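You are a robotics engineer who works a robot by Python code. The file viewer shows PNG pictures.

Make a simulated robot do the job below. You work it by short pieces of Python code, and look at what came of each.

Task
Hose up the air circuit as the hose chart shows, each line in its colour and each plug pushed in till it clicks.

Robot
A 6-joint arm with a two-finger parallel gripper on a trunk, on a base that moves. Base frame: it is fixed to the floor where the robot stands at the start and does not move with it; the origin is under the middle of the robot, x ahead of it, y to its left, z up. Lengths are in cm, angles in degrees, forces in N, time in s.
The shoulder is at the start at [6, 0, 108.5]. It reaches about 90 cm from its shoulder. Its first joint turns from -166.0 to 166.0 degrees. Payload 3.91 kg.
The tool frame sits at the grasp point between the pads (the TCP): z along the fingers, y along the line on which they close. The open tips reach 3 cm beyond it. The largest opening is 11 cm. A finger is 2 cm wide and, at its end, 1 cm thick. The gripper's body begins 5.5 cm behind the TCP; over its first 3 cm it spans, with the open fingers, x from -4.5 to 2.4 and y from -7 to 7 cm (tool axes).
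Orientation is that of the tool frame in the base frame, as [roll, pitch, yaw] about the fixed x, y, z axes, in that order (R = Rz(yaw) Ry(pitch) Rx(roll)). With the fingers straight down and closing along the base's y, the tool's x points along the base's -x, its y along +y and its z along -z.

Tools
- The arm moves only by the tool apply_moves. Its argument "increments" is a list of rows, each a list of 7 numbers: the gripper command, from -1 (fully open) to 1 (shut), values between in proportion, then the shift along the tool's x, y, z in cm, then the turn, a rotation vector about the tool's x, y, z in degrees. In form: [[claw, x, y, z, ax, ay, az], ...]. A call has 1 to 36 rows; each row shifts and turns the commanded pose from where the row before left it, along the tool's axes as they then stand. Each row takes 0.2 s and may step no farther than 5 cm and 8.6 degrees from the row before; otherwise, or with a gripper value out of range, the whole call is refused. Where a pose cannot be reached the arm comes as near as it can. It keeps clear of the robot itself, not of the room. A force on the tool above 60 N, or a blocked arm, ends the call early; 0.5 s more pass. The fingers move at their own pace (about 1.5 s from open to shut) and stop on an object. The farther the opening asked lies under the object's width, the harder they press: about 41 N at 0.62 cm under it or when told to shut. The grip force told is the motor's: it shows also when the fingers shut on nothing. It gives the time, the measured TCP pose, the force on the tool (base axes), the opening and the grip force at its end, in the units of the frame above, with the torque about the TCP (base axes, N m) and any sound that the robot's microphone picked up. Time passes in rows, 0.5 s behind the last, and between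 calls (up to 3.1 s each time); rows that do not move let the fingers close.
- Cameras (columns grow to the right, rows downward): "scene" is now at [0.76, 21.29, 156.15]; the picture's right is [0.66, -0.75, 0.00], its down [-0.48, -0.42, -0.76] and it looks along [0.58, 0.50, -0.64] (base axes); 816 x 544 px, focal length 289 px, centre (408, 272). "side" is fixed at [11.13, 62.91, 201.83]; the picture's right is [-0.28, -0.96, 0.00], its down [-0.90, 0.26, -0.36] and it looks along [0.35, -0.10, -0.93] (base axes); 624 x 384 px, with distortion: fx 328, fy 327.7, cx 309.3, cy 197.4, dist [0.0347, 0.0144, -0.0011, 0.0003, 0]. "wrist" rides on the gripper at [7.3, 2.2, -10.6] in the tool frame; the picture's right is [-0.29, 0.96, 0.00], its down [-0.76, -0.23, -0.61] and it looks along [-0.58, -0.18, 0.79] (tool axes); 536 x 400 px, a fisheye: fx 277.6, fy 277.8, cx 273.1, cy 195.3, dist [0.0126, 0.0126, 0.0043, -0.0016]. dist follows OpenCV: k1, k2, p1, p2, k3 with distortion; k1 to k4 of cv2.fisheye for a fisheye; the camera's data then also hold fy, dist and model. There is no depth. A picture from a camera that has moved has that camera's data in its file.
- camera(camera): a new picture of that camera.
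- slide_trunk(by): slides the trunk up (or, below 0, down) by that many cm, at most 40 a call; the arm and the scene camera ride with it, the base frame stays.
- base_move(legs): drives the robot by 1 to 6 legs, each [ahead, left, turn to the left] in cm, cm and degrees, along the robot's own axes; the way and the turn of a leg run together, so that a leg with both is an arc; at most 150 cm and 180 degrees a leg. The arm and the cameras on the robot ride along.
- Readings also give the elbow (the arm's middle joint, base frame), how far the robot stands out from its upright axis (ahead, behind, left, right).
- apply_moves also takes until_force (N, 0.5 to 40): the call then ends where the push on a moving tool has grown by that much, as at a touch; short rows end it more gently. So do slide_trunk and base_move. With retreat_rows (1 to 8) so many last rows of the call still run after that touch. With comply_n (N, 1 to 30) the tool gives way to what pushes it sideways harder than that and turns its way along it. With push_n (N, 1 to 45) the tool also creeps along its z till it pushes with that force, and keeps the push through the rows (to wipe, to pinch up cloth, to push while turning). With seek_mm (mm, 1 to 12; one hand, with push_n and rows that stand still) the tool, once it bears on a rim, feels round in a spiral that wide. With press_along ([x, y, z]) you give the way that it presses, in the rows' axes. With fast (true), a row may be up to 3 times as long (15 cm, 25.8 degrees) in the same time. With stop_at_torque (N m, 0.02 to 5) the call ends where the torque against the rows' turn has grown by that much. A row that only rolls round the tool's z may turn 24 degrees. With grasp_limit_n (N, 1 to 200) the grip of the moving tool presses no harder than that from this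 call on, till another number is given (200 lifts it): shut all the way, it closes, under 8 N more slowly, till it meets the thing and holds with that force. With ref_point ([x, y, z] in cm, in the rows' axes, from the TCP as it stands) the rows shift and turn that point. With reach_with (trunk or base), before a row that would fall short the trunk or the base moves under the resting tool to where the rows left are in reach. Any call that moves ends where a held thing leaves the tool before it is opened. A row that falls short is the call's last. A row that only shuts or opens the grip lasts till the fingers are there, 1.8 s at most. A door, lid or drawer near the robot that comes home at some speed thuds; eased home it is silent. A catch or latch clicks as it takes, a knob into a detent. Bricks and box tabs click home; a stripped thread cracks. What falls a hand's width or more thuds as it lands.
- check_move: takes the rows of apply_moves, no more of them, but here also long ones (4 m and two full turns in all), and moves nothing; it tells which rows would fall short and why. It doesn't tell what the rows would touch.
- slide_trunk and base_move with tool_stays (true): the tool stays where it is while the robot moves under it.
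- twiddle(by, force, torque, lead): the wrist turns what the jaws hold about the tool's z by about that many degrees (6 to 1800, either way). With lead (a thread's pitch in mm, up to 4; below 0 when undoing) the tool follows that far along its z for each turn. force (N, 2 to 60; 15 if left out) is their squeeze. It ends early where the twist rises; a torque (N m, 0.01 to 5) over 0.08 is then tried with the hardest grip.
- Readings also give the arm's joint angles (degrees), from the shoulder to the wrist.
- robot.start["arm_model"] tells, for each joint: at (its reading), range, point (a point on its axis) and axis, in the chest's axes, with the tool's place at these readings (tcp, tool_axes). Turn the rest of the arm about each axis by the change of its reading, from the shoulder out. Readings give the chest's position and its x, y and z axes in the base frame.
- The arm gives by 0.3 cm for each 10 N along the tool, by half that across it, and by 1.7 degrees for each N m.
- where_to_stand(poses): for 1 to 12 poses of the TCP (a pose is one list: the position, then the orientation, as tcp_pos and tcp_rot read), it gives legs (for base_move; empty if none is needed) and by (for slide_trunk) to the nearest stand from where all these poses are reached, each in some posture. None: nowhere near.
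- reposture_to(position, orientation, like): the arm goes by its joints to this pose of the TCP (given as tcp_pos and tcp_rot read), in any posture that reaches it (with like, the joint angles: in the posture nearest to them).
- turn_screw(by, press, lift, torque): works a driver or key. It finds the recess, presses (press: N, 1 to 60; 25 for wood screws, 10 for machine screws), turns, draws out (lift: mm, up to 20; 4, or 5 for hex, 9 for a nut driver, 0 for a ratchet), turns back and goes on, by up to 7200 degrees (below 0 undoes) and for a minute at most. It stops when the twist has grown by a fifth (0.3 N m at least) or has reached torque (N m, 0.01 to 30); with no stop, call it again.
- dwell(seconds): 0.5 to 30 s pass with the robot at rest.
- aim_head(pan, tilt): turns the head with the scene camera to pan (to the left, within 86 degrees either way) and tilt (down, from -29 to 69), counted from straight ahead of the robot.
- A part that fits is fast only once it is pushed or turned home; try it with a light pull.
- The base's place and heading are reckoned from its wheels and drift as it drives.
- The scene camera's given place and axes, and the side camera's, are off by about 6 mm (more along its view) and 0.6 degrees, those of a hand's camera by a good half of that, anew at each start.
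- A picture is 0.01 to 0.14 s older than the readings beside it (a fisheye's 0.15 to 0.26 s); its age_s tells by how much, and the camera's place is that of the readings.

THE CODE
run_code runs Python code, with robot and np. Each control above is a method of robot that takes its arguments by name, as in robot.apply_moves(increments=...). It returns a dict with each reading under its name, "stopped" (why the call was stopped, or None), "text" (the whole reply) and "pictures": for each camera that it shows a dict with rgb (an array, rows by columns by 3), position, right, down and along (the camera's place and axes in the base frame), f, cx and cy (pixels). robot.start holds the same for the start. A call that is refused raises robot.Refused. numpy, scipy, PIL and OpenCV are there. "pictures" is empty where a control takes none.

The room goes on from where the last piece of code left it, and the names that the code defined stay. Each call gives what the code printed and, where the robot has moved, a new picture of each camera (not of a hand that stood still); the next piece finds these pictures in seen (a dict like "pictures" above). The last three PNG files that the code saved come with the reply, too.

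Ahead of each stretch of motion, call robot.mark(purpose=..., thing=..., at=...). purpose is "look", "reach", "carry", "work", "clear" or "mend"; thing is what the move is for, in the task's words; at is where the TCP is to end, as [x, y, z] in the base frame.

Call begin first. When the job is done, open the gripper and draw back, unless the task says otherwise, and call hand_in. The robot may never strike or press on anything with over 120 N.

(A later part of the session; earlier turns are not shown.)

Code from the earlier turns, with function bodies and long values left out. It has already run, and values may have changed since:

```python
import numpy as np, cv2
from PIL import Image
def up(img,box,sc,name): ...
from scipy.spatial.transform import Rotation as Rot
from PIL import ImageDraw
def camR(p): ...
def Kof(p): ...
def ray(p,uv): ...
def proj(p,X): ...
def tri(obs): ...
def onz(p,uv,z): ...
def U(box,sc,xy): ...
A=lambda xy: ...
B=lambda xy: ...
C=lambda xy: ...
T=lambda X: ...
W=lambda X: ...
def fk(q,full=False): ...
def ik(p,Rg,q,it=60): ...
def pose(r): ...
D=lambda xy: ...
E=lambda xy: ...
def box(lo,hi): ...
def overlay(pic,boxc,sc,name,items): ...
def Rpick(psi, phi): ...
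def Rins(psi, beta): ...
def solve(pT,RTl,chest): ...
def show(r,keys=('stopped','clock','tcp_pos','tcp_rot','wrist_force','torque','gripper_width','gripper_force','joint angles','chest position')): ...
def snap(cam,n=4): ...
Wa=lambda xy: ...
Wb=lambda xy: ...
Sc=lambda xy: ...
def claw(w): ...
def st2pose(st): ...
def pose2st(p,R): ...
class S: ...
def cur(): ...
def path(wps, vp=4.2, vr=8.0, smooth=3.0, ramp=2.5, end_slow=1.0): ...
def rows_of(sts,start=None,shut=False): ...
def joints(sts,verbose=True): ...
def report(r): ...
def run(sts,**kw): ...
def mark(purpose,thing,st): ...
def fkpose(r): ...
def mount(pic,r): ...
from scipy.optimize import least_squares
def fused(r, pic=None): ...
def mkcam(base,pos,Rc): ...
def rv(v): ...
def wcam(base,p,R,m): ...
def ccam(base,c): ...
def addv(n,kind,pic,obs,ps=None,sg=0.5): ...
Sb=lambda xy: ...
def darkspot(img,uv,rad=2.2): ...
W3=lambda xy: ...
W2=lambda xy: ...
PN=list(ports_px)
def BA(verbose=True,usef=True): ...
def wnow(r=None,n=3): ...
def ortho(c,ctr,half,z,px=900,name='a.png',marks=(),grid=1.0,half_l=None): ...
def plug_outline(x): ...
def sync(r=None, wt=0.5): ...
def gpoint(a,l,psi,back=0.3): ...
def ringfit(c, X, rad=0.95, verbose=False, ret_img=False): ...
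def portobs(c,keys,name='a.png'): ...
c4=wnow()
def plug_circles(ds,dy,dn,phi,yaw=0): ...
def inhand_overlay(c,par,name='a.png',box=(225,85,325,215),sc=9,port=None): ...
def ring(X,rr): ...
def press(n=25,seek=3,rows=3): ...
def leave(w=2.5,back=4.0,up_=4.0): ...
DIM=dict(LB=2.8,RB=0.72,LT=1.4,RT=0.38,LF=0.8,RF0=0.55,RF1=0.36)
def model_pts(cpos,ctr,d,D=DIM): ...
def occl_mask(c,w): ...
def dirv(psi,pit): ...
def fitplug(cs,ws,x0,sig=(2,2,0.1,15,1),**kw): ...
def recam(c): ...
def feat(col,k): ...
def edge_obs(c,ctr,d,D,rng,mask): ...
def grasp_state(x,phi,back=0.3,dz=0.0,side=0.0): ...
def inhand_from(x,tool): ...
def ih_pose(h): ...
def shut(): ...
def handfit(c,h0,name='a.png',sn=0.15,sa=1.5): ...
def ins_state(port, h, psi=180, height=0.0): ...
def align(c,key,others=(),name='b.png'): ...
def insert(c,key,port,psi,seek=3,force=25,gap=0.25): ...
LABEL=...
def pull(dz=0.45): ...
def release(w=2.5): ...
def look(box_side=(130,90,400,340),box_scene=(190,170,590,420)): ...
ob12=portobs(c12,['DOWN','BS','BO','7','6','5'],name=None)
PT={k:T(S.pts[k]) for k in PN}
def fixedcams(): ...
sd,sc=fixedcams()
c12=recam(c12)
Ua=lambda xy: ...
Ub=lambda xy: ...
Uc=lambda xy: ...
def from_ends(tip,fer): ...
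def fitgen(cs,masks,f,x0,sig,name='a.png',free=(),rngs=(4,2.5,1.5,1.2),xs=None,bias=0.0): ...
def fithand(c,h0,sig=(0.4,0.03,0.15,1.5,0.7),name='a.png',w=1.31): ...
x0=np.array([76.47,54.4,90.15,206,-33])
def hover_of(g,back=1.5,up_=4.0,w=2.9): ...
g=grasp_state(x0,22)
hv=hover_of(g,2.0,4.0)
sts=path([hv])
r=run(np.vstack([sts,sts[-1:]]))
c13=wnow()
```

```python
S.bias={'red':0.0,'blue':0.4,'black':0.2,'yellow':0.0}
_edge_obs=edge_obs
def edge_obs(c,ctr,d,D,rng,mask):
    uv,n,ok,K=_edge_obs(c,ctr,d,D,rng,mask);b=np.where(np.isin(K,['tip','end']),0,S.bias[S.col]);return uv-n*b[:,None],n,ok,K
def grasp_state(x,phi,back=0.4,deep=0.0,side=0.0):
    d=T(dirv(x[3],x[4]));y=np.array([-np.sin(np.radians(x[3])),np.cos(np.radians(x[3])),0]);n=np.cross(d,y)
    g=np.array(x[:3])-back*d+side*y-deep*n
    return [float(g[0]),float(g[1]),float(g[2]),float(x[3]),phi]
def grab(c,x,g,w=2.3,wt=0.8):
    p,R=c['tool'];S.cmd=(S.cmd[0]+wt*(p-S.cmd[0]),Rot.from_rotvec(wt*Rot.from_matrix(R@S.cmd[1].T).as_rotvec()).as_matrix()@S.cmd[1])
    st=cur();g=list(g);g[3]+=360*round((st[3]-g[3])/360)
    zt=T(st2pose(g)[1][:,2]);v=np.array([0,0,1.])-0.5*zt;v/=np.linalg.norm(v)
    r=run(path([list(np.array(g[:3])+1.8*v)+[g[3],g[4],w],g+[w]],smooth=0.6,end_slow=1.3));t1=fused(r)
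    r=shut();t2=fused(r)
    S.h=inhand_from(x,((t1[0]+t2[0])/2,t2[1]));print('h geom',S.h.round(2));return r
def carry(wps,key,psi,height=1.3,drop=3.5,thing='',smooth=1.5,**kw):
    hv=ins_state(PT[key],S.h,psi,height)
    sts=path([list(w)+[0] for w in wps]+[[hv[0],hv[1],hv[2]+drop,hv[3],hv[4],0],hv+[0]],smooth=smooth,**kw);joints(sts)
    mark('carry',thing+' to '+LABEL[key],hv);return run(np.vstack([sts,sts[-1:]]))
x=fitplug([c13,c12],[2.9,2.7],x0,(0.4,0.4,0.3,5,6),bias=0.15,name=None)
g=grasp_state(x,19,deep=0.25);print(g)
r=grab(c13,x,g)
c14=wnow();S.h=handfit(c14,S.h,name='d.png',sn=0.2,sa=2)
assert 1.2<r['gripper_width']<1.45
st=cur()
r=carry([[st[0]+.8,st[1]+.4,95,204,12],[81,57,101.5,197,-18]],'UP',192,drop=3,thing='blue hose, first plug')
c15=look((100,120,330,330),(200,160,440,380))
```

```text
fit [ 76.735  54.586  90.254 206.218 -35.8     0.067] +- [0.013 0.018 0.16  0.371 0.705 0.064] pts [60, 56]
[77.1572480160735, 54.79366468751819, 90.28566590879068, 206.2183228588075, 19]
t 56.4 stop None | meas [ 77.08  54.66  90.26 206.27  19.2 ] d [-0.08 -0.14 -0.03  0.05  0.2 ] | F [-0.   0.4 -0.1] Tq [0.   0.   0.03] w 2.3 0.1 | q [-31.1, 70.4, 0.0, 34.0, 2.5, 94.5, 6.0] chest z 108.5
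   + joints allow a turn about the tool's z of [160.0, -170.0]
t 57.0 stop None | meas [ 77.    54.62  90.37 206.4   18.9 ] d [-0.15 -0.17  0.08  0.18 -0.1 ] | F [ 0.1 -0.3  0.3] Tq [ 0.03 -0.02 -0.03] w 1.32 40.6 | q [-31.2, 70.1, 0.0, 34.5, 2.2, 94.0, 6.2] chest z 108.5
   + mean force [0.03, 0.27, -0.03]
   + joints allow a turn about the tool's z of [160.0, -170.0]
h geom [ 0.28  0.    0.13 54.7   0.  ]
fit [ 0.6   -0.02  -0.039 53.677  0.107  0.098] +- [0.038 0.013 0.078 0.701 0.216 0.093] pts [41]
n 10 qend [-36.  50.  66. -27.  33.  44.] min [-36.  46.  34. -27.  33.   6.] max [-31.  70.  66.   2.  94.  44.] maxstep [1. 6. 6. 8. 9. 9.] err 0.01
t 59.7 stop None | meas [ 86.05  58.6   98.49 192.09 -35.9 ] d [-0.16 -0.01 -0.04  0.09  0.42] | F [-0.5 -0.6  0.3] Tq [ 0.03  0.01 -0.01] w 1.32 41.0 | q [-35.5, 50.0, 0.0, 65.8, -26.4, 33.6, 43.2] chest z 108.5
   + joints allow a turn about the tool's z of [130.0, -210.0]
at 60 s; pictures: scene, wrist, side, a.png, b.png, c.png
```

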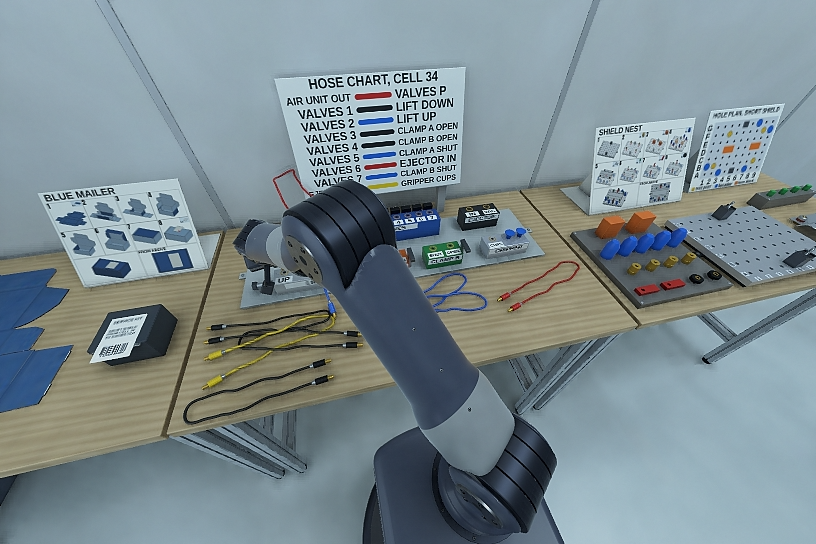

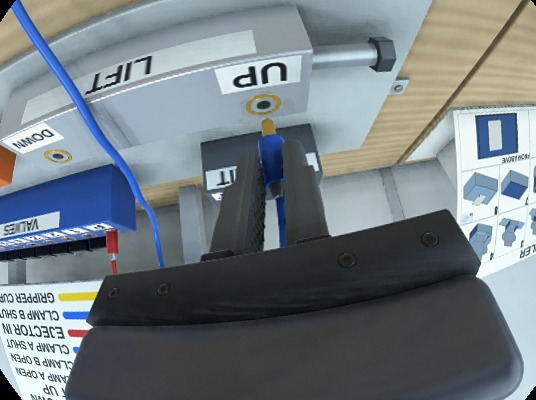

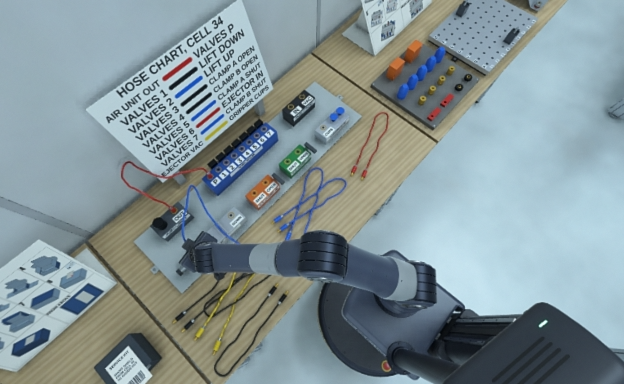

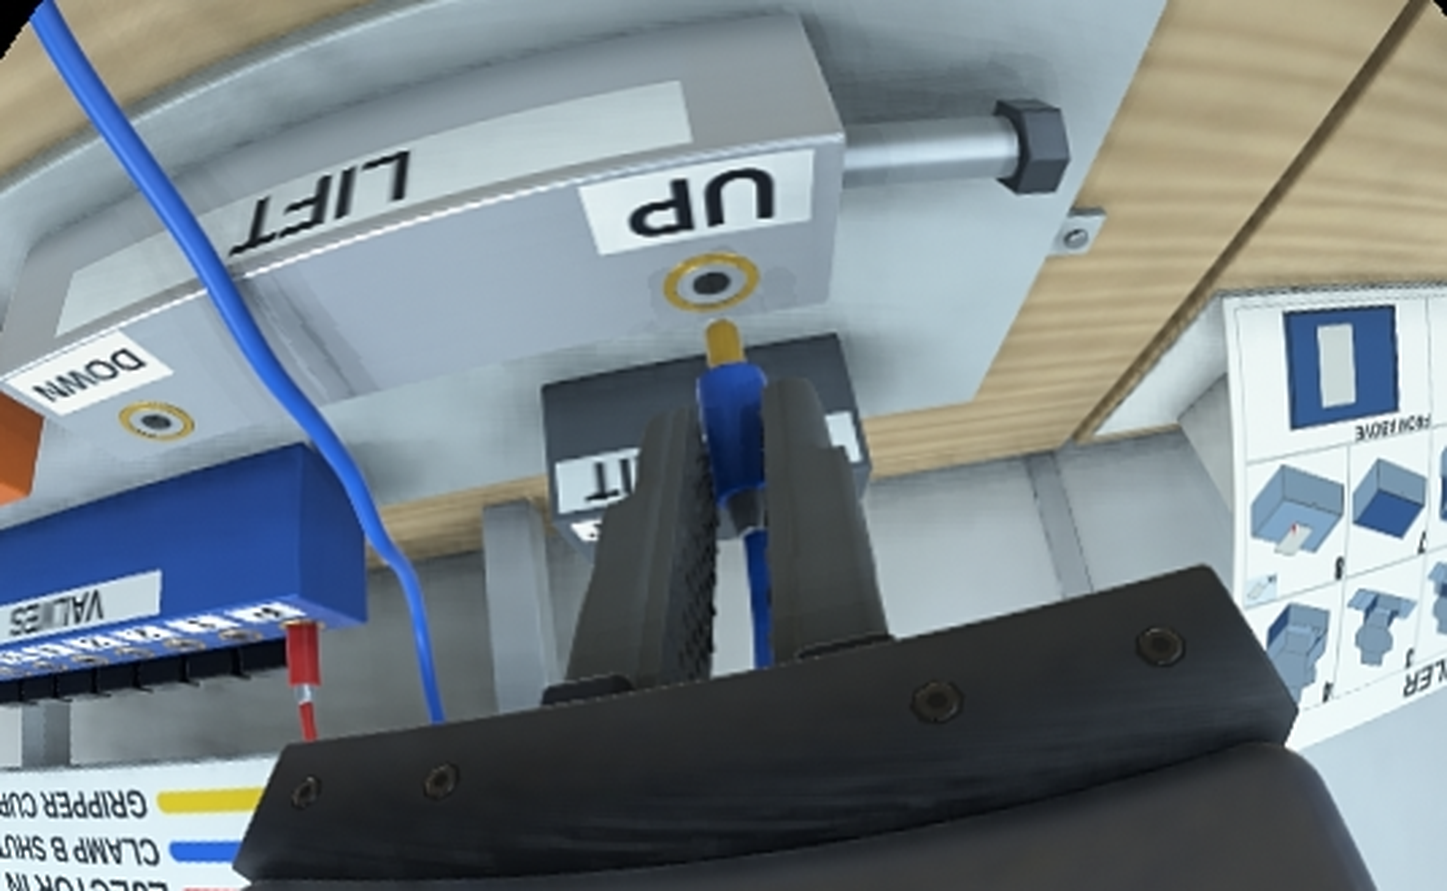

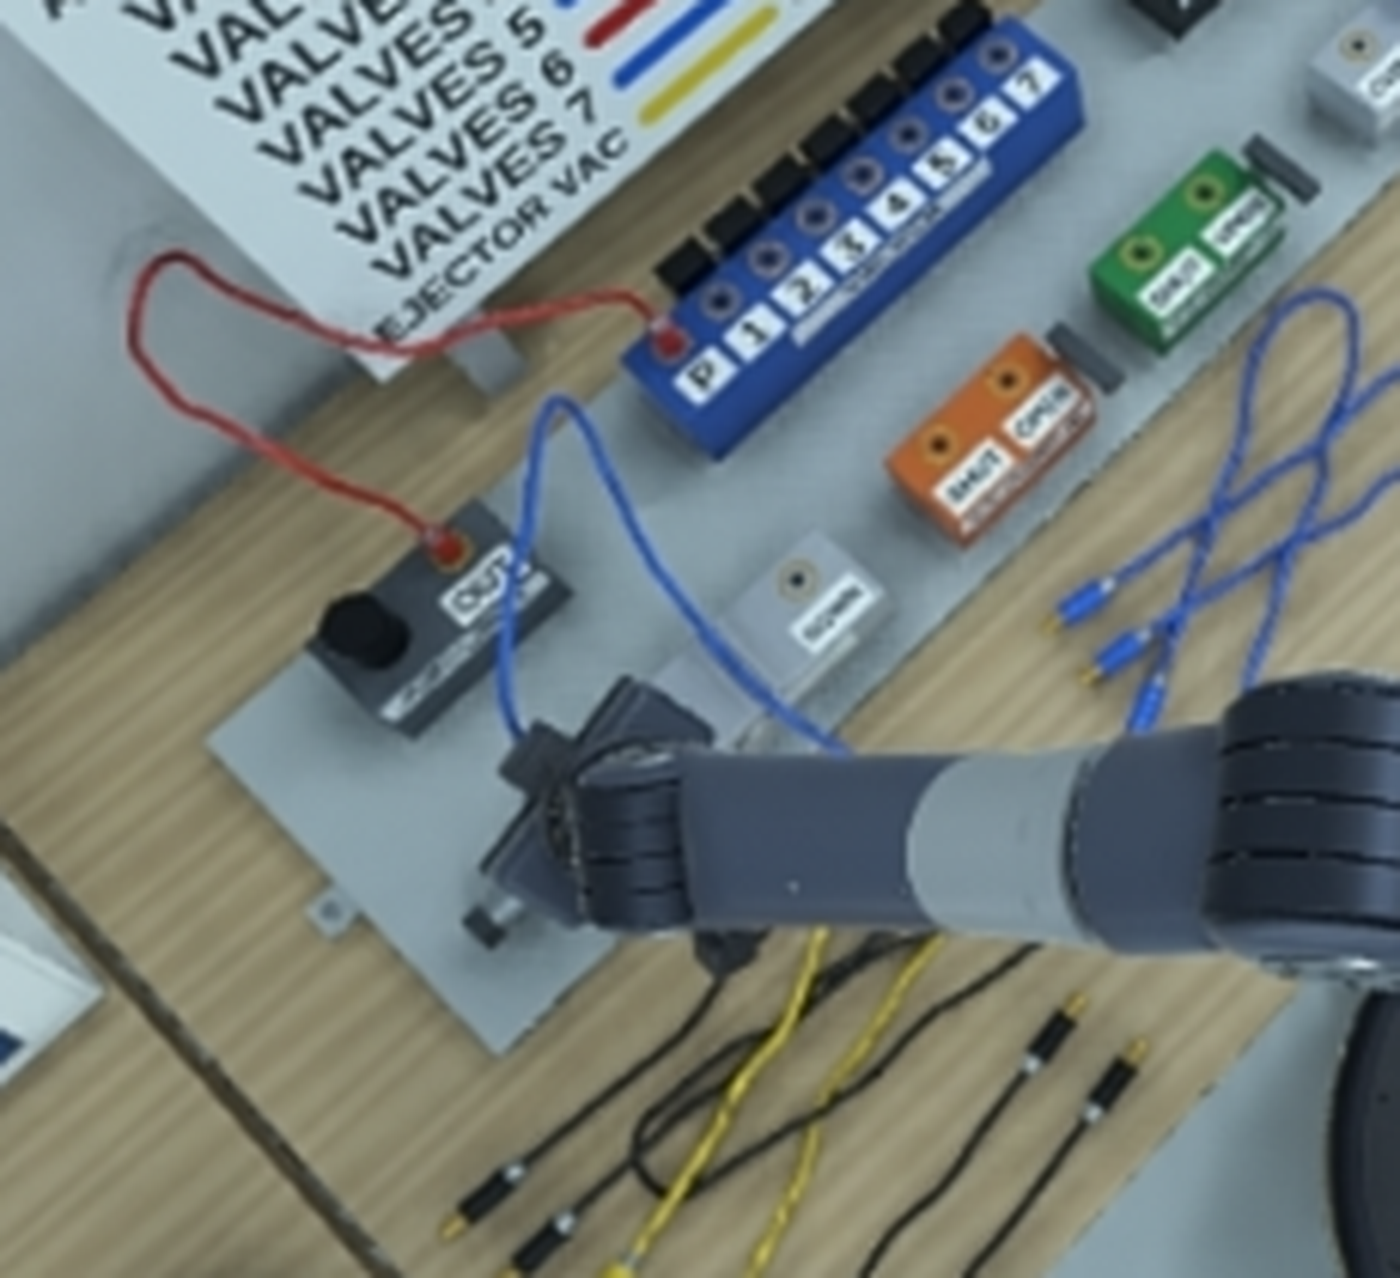

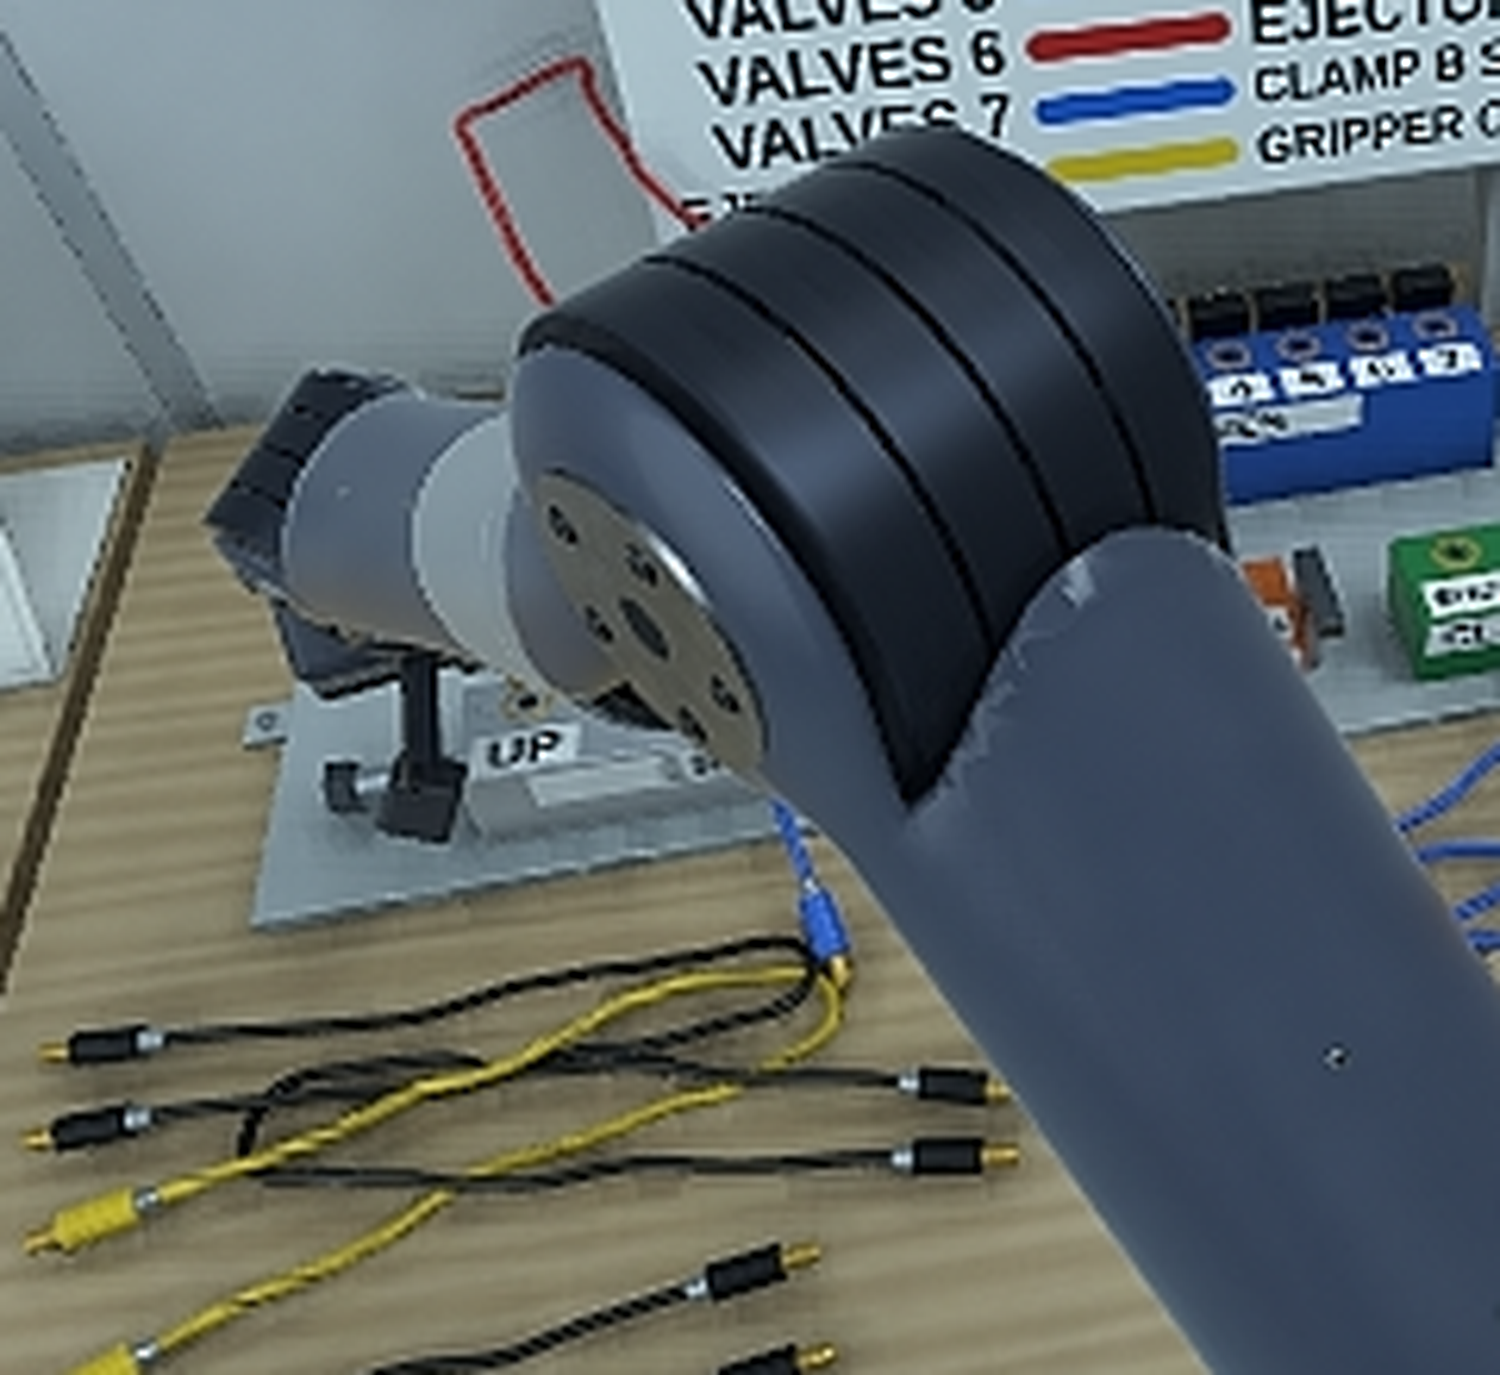

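```python
def blend(tool,wt):
    p,R=tool;S.cmd=(S.cmd[0]+wt*(p-S.cmd[0]),Rot.from_rotvec(wt*Rot.from_matrix(R@S.cmd[1].T).as_rotvec()).as_matrix()@S.cmd[1])
def insert(c,key,port,psi,seek=3,force=25,gap=0.3):
    blend(c['tool'],0.75);st=cur();tg=ins_state(port,S.h,psi,gap);print('corr',(np.array(tg)-st).round(2))
    mark('work','push plug into '+LABEL[key],ins_state(port,S.h,psi,-1.45))
    mid=list(tg);mid[2]=tg[2]+0.35*(st[2]-tg[2])
    r=run([mid+[0],tg+[0]])
    r=press(force,seek);e=cur();ref=ins_state(port,S.h,psi,0)
    print('depth',round(ref[2]-e[2],2),'lateral',(e[:2]-ref[:2]).round(2),'heard',r.get('heard'));S.ins[key]=e;return r
def plug_in(c,key,psi,others=(),refit=True,**kw):
    if refit:S.h=handfit(c,S.h,name=None,sn=0.06,sa=0.6)
    port,ob=align(c,key,others,name='d.png');addv('w_'+key,'wrist',c['raw'],ob,c['tool'],sg=0.3)
    r=insert(c,key,port,psi,**kw)
    S.cin=wnow();up(S.cin['rgb'],(200,70,350,220),4.5,'e.png')
    if not r.get('heard'):print('NO CLICK');return False
    mark('work','light pull on plug in '+LABEL[key],cur());r=pull()
    return r['wrist_force'][2]<-2.5
ok=plug_in(c15,'UP',192);print(ok)
```

```text
fit [ 0.558 -0.032 -0.037 53.755 -0.017 -0.037] +- [0.028 0.01  0.048 0.451 0.207 0.087] pts [42]
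UP [263.  104.6] [ 0.17 -0.03] 57.1 1.01
port shift [ 0.06 -0.04  0.08]
corr [ 0.16 -0.02 -0.99 -0.05 -0.25]
t 60.6 stop None | meas [ 86.33  58.47  97.52 191.51 -36.5 ] d [ 0.06 -0.12 -0.04 -0.49 -0.26] | F [ 0.5  0.  -0.8] Tq [ 0.02  0.03 -0.04] w 1.31 41.2 | q [-35.4, 50.8, 0.0, 66.3, -28.1, 32.1, 45.4] chest z 108.5
   + joints allow a turn about the tool's z of [120.0, -210.0]
t 65.3 stop stopped in row 3: it sank and bears again, or is held from two sides; the commanded pose is now the measured one | meas [ 86.3   58.68  95.77 192.65 -39.4 ] d [ 0.03  0.08 -1.79  0.65 -3.16] | F [-2.  -2.2  3. ] Tq [-0.07  0.1  -0.04] w 1.31 40.7 | q [-35.7, 52.2, 0.0, 69.0, -35.9, 26.3, 52.6] chest z 108.43
   + mean force [-1.18, -0.2, 7.31]
   + joints allow a turn about the tool's z of [120.0, -220.0]
   + the tool went since the first touch [0.0, -0.03, -0.75]
   + heard snap
   + stopped in row 3 it sank and bears again, or is held from two sides; the commanded pose is now the measured one
depth 1.49 lateral [0.03 0.08] heard snap
t 66.1 stop None | meas [ 86.31  58.7   95.77 192.53 -39.2 ] d [ 0.01  0.02 -0.45 -0.12  0.2 ] | F [-1.6 -1.  -5.5] Tq [-0.09  0.23 -0.01] w 1.31 40.6 | q [-35.8, 52.2, 0.0, 68.8, -35.8, 26.9, 52.4] chest z 108.45
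   + joints allow a turn about the tool's z of [120.0, -220.0]
PULL rose 0.0 Fz -5.5
True
at 66 s; pictures: scene, wrist, side, d.png, e.png
```

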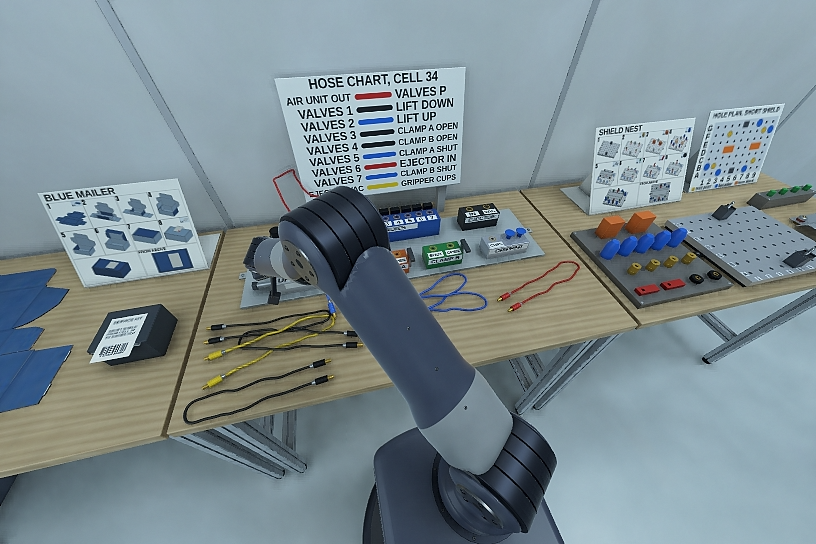

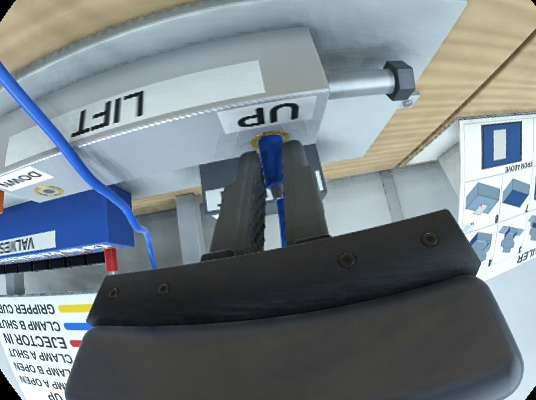

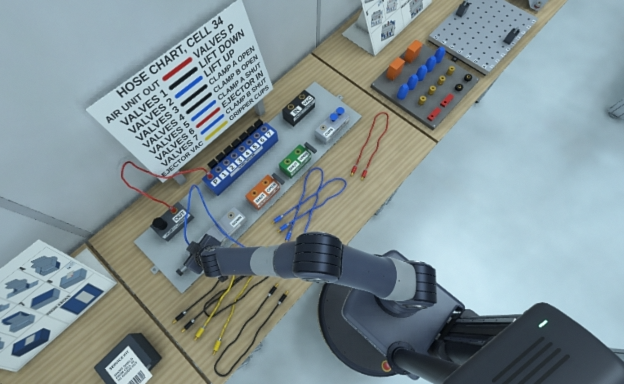

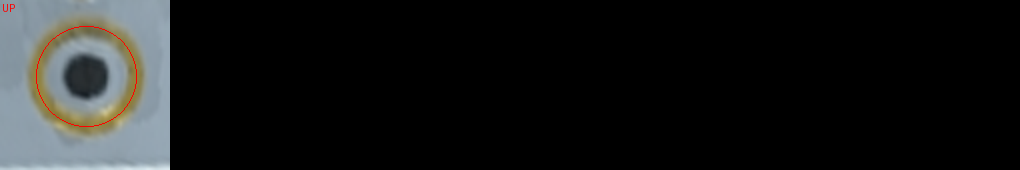

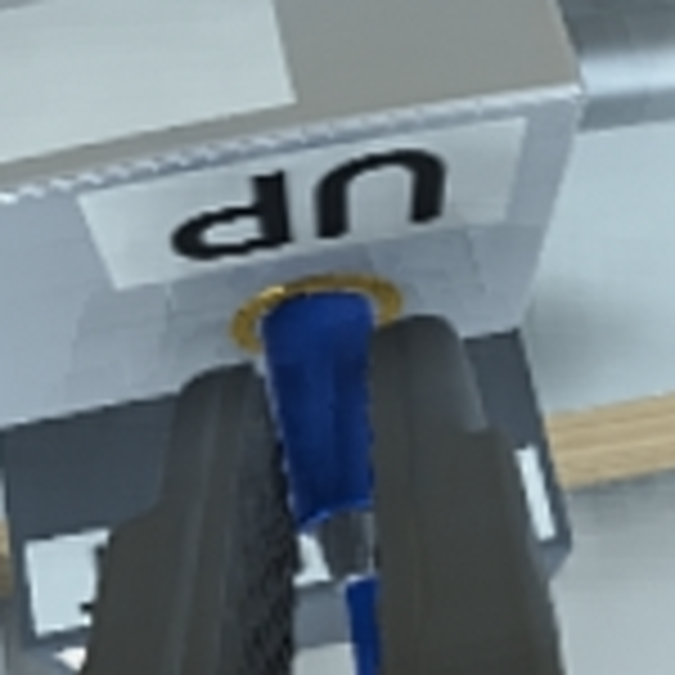

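```python
def goto_hover(wps,hv,thing,smooth=1.5,**kw):
    sts=path(list(wps)+[hv],smooth=smooth,**kw);joints(sts);mark('reach',thing,hv);return run(np.vstack([sts,sts[-1:]]))
def let_go(key,w=2.4):
    mark('clear','plug in '+LABEL[key],leave());r=release(w);blend(fused(r),0.8)
let_go('UP')
x0=np.array([73.75,46.8,89.8,197,-32]);g=grasp_state(x0,22);hv=hover_of(g,2.0,4.0)
r=goto_hover([leave(2.4,4,3),[78,52,98.5,195,0,2.8]],hv,'blue hose, second plug')
c16=wnow();up(c16['rgb'],(120,0,420,260),4.5,'b.png')
x=fitplug([c16],[2.9],x0,(0.6,0.6,0.15,8,8),bias=0.15)
```

```text
t 67.1 stop None | meas [ 86.38  58.76  95.69 192.47 -39.  ] d [ 0.08  0.09 -0.52 -0.18  0.4 ] | F [-0.5  0.4 -1. ] Tq [-0.01 -0.04 -0.03] w 2.41 0.0 | q [-35.8, 52.3, 0.0, 68.7, -35.5, 27.1, 52.2] chest z 108.46
   + mean force [0.3, 0.12, -0.26]
   + joints allow a turn about the tool's z of [120.0, -220.0]
n 11 qend [-25.  61.  46.   4.  94.   9.] min [-37.  44.  46. -36.  27.   9.] max [-25.  61.  74.   4.  94.  53.] maxstep [ 2.  4.  4. 14. 10. 14.] err 0.01
t 69.8 stop None | meas [ 76.16  47.33  94.07 197.12  21.7 ] d [ 0.17 -0.15  0.06  0.12 -0.3 ] | F [ 0.4  0.  -0.5] Tq [-0.01 -0.01 -0.01] w 2.87 0.1 | q [-24.7, 60.7, 0.0, 47.0, 3.6, 93.5, 8.4] chest z 108.46
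   + joints allow a turn about the tool's z of [160.0, -180.0]
fit [ 73.763  46.718  89.996 193.962 -28.388   0.128] +- [0.01  0.02  0.141 0.479 0.825 0.104] pts [48]
at 70 s; pictures: scene, wrist, side, b.png, a.png
```

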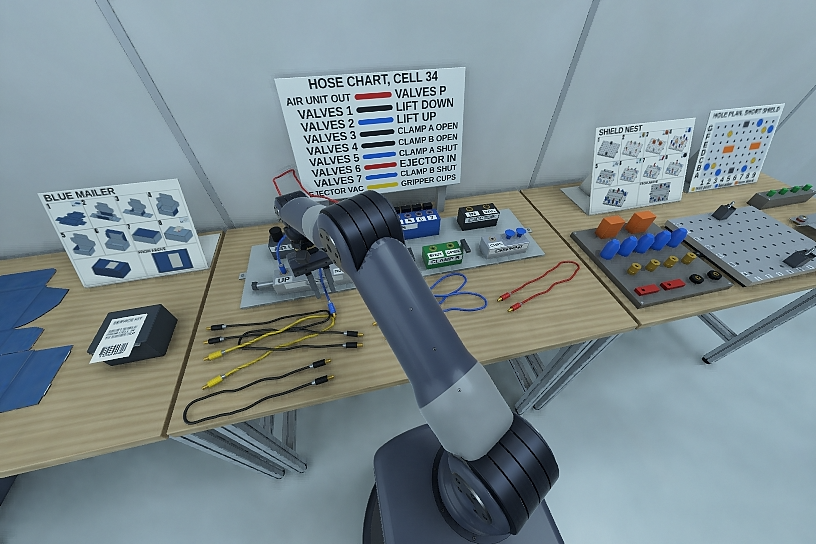

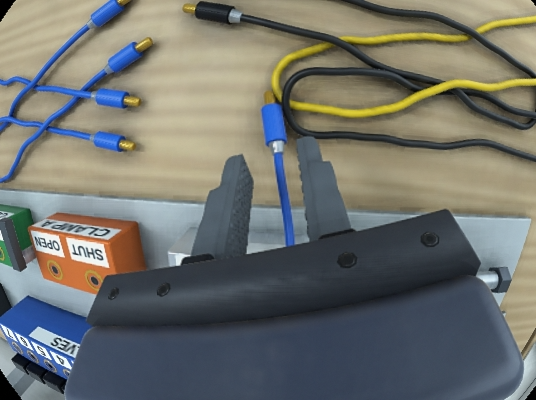

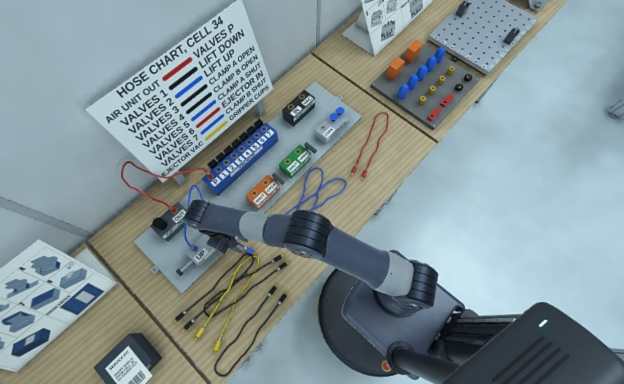

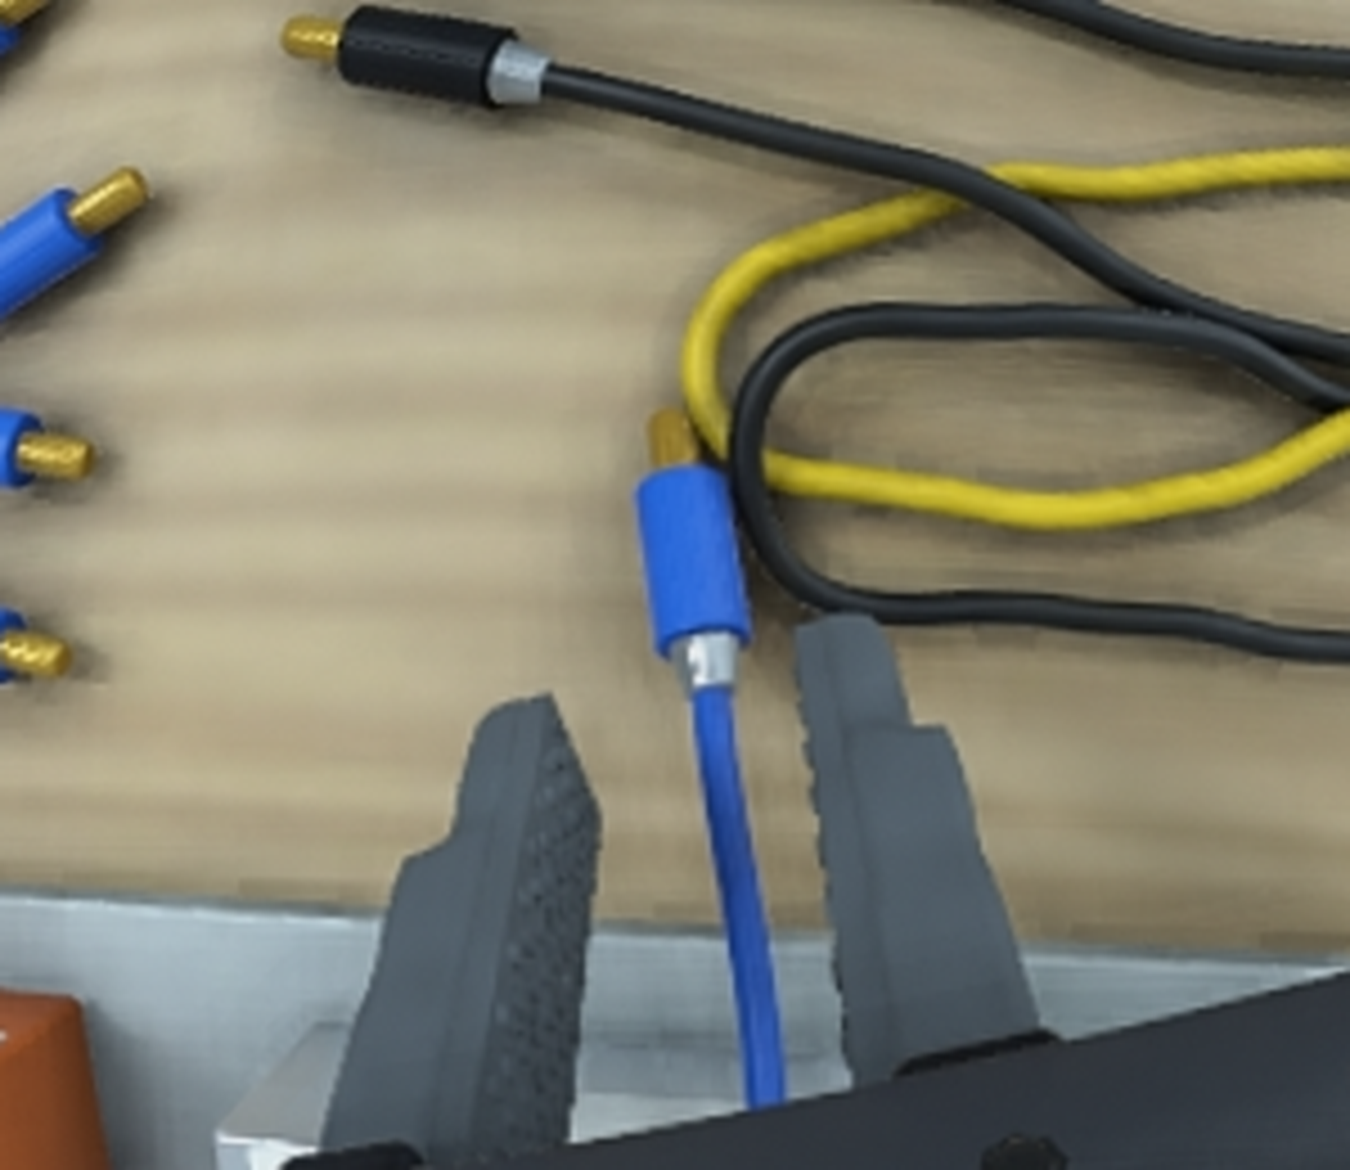

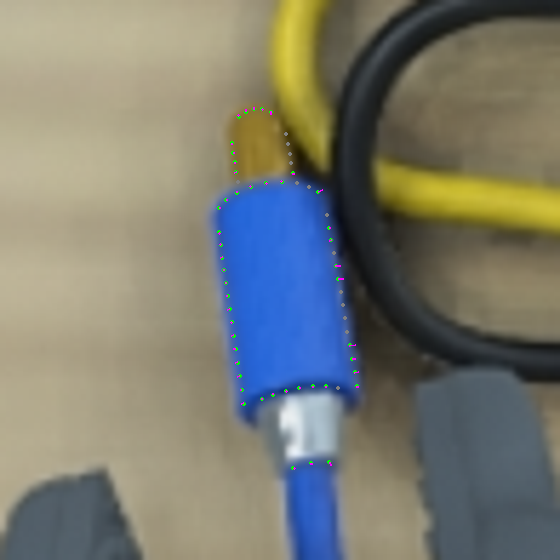

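```python
x=fitplug([c16],[2.9],[x[0],x[1],89.72,x[3],x[4]],(0.6,0.6,0.03,8,8),bias=0.3,name=None)
g=grasp_state(x,26,back=0.35,deep=0.12);print(g)
r=grab(c16,x,g,w=2.2)
c17=wnow();S.h=handfit(c17,S.h,name='d.png',sn=0.2,sa=2)
assert 1.2<r['gripper_width']<1.45
st=cur()
r=carry([[st[0]+1,st[1]-.2,95,192,20],[84,38,103,186,-10],[96,32,105,181,-32]],'2',180,drop=3,thing='blue hose, second plug')
c18=look((100,100,350,330),(200,140,480,380))
```

```text
fit [ 73.768  46.685  89.727 193.863 -27.535   0.213] +- [0.01  0.011 0.03  0.474 0.717 0.121] pts [48]
[74.12336189274808, 46.772369195529876, 89.78213633417413, 193.86295733266863, 26]
t 70.9 stop None | meas [ 74.16  46.74  89.95 194.06  25.7 ] d [ 0.03 -0.03  0.17  0.2  -0.3 ] | F [-0.3 -0.3  0.1] Tq [ 0.04  0.   -0.01] w 2.24 0.0 | q [-24.4, 63.7, 0.0, 50.1, 4.9, 91.4, 10.9] chest z 108.46
   + joints allow a turn about the tool's z of [160.0, -180.0]
t 71.5 stop None | meas [ 74.23  46.78  89.95 194.06  25.7 ] d [ 0.11  0.01  0.17  0.2  -0.3 ] | F [-0.1 -0.4  0.4] Tq [-0.03  0.02  0.  ] w 1.3 40.9 | q [-24.4, 63.9, 0.0, 49.7, 4.9, 91.6, 10.9] chest z 108.46
   + mean force [0.0, -0.06, 0.15]
   + joints allow a turn about the tool's z of [160.0, -180.0]
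h geom [ 0.49  0.    0.   53.23  0.  ]
fit [ 0.514 -0.033 -0.12  53.053 -0.119 -0.006] +- [0.037 0.013 0.079 0.624 0.205 0.094] pts [39]
n 12 qend [-6. 55. 53. -8. 36. 13.] min [-24.  42.  50.  -8.  36.  11.] max [-6. 64. 65.  5. 92. 13.] maxstep [2. 5. 6. 2. 7. 1.] err 0.01
t 74.4 stop None | meas [101.67  30.58 101.05 180.13 -37.3 ] d [ 0.25  0.16  0.23  0.13 -0.35] | F [ 0.1  0.4 -0.8] Tq [-0.05 -0.    0.03] w 1.3 40.7 | q [-6.4, 54.7, 0.0, 52.7, -8.2, 35.8, 12.8] chest z 108.44
   + joints allow a turn about the tool's z of [160.0, -180.0]
at 74 s; pictures: scene, wrist, side, a.png, b.png, c.png
```

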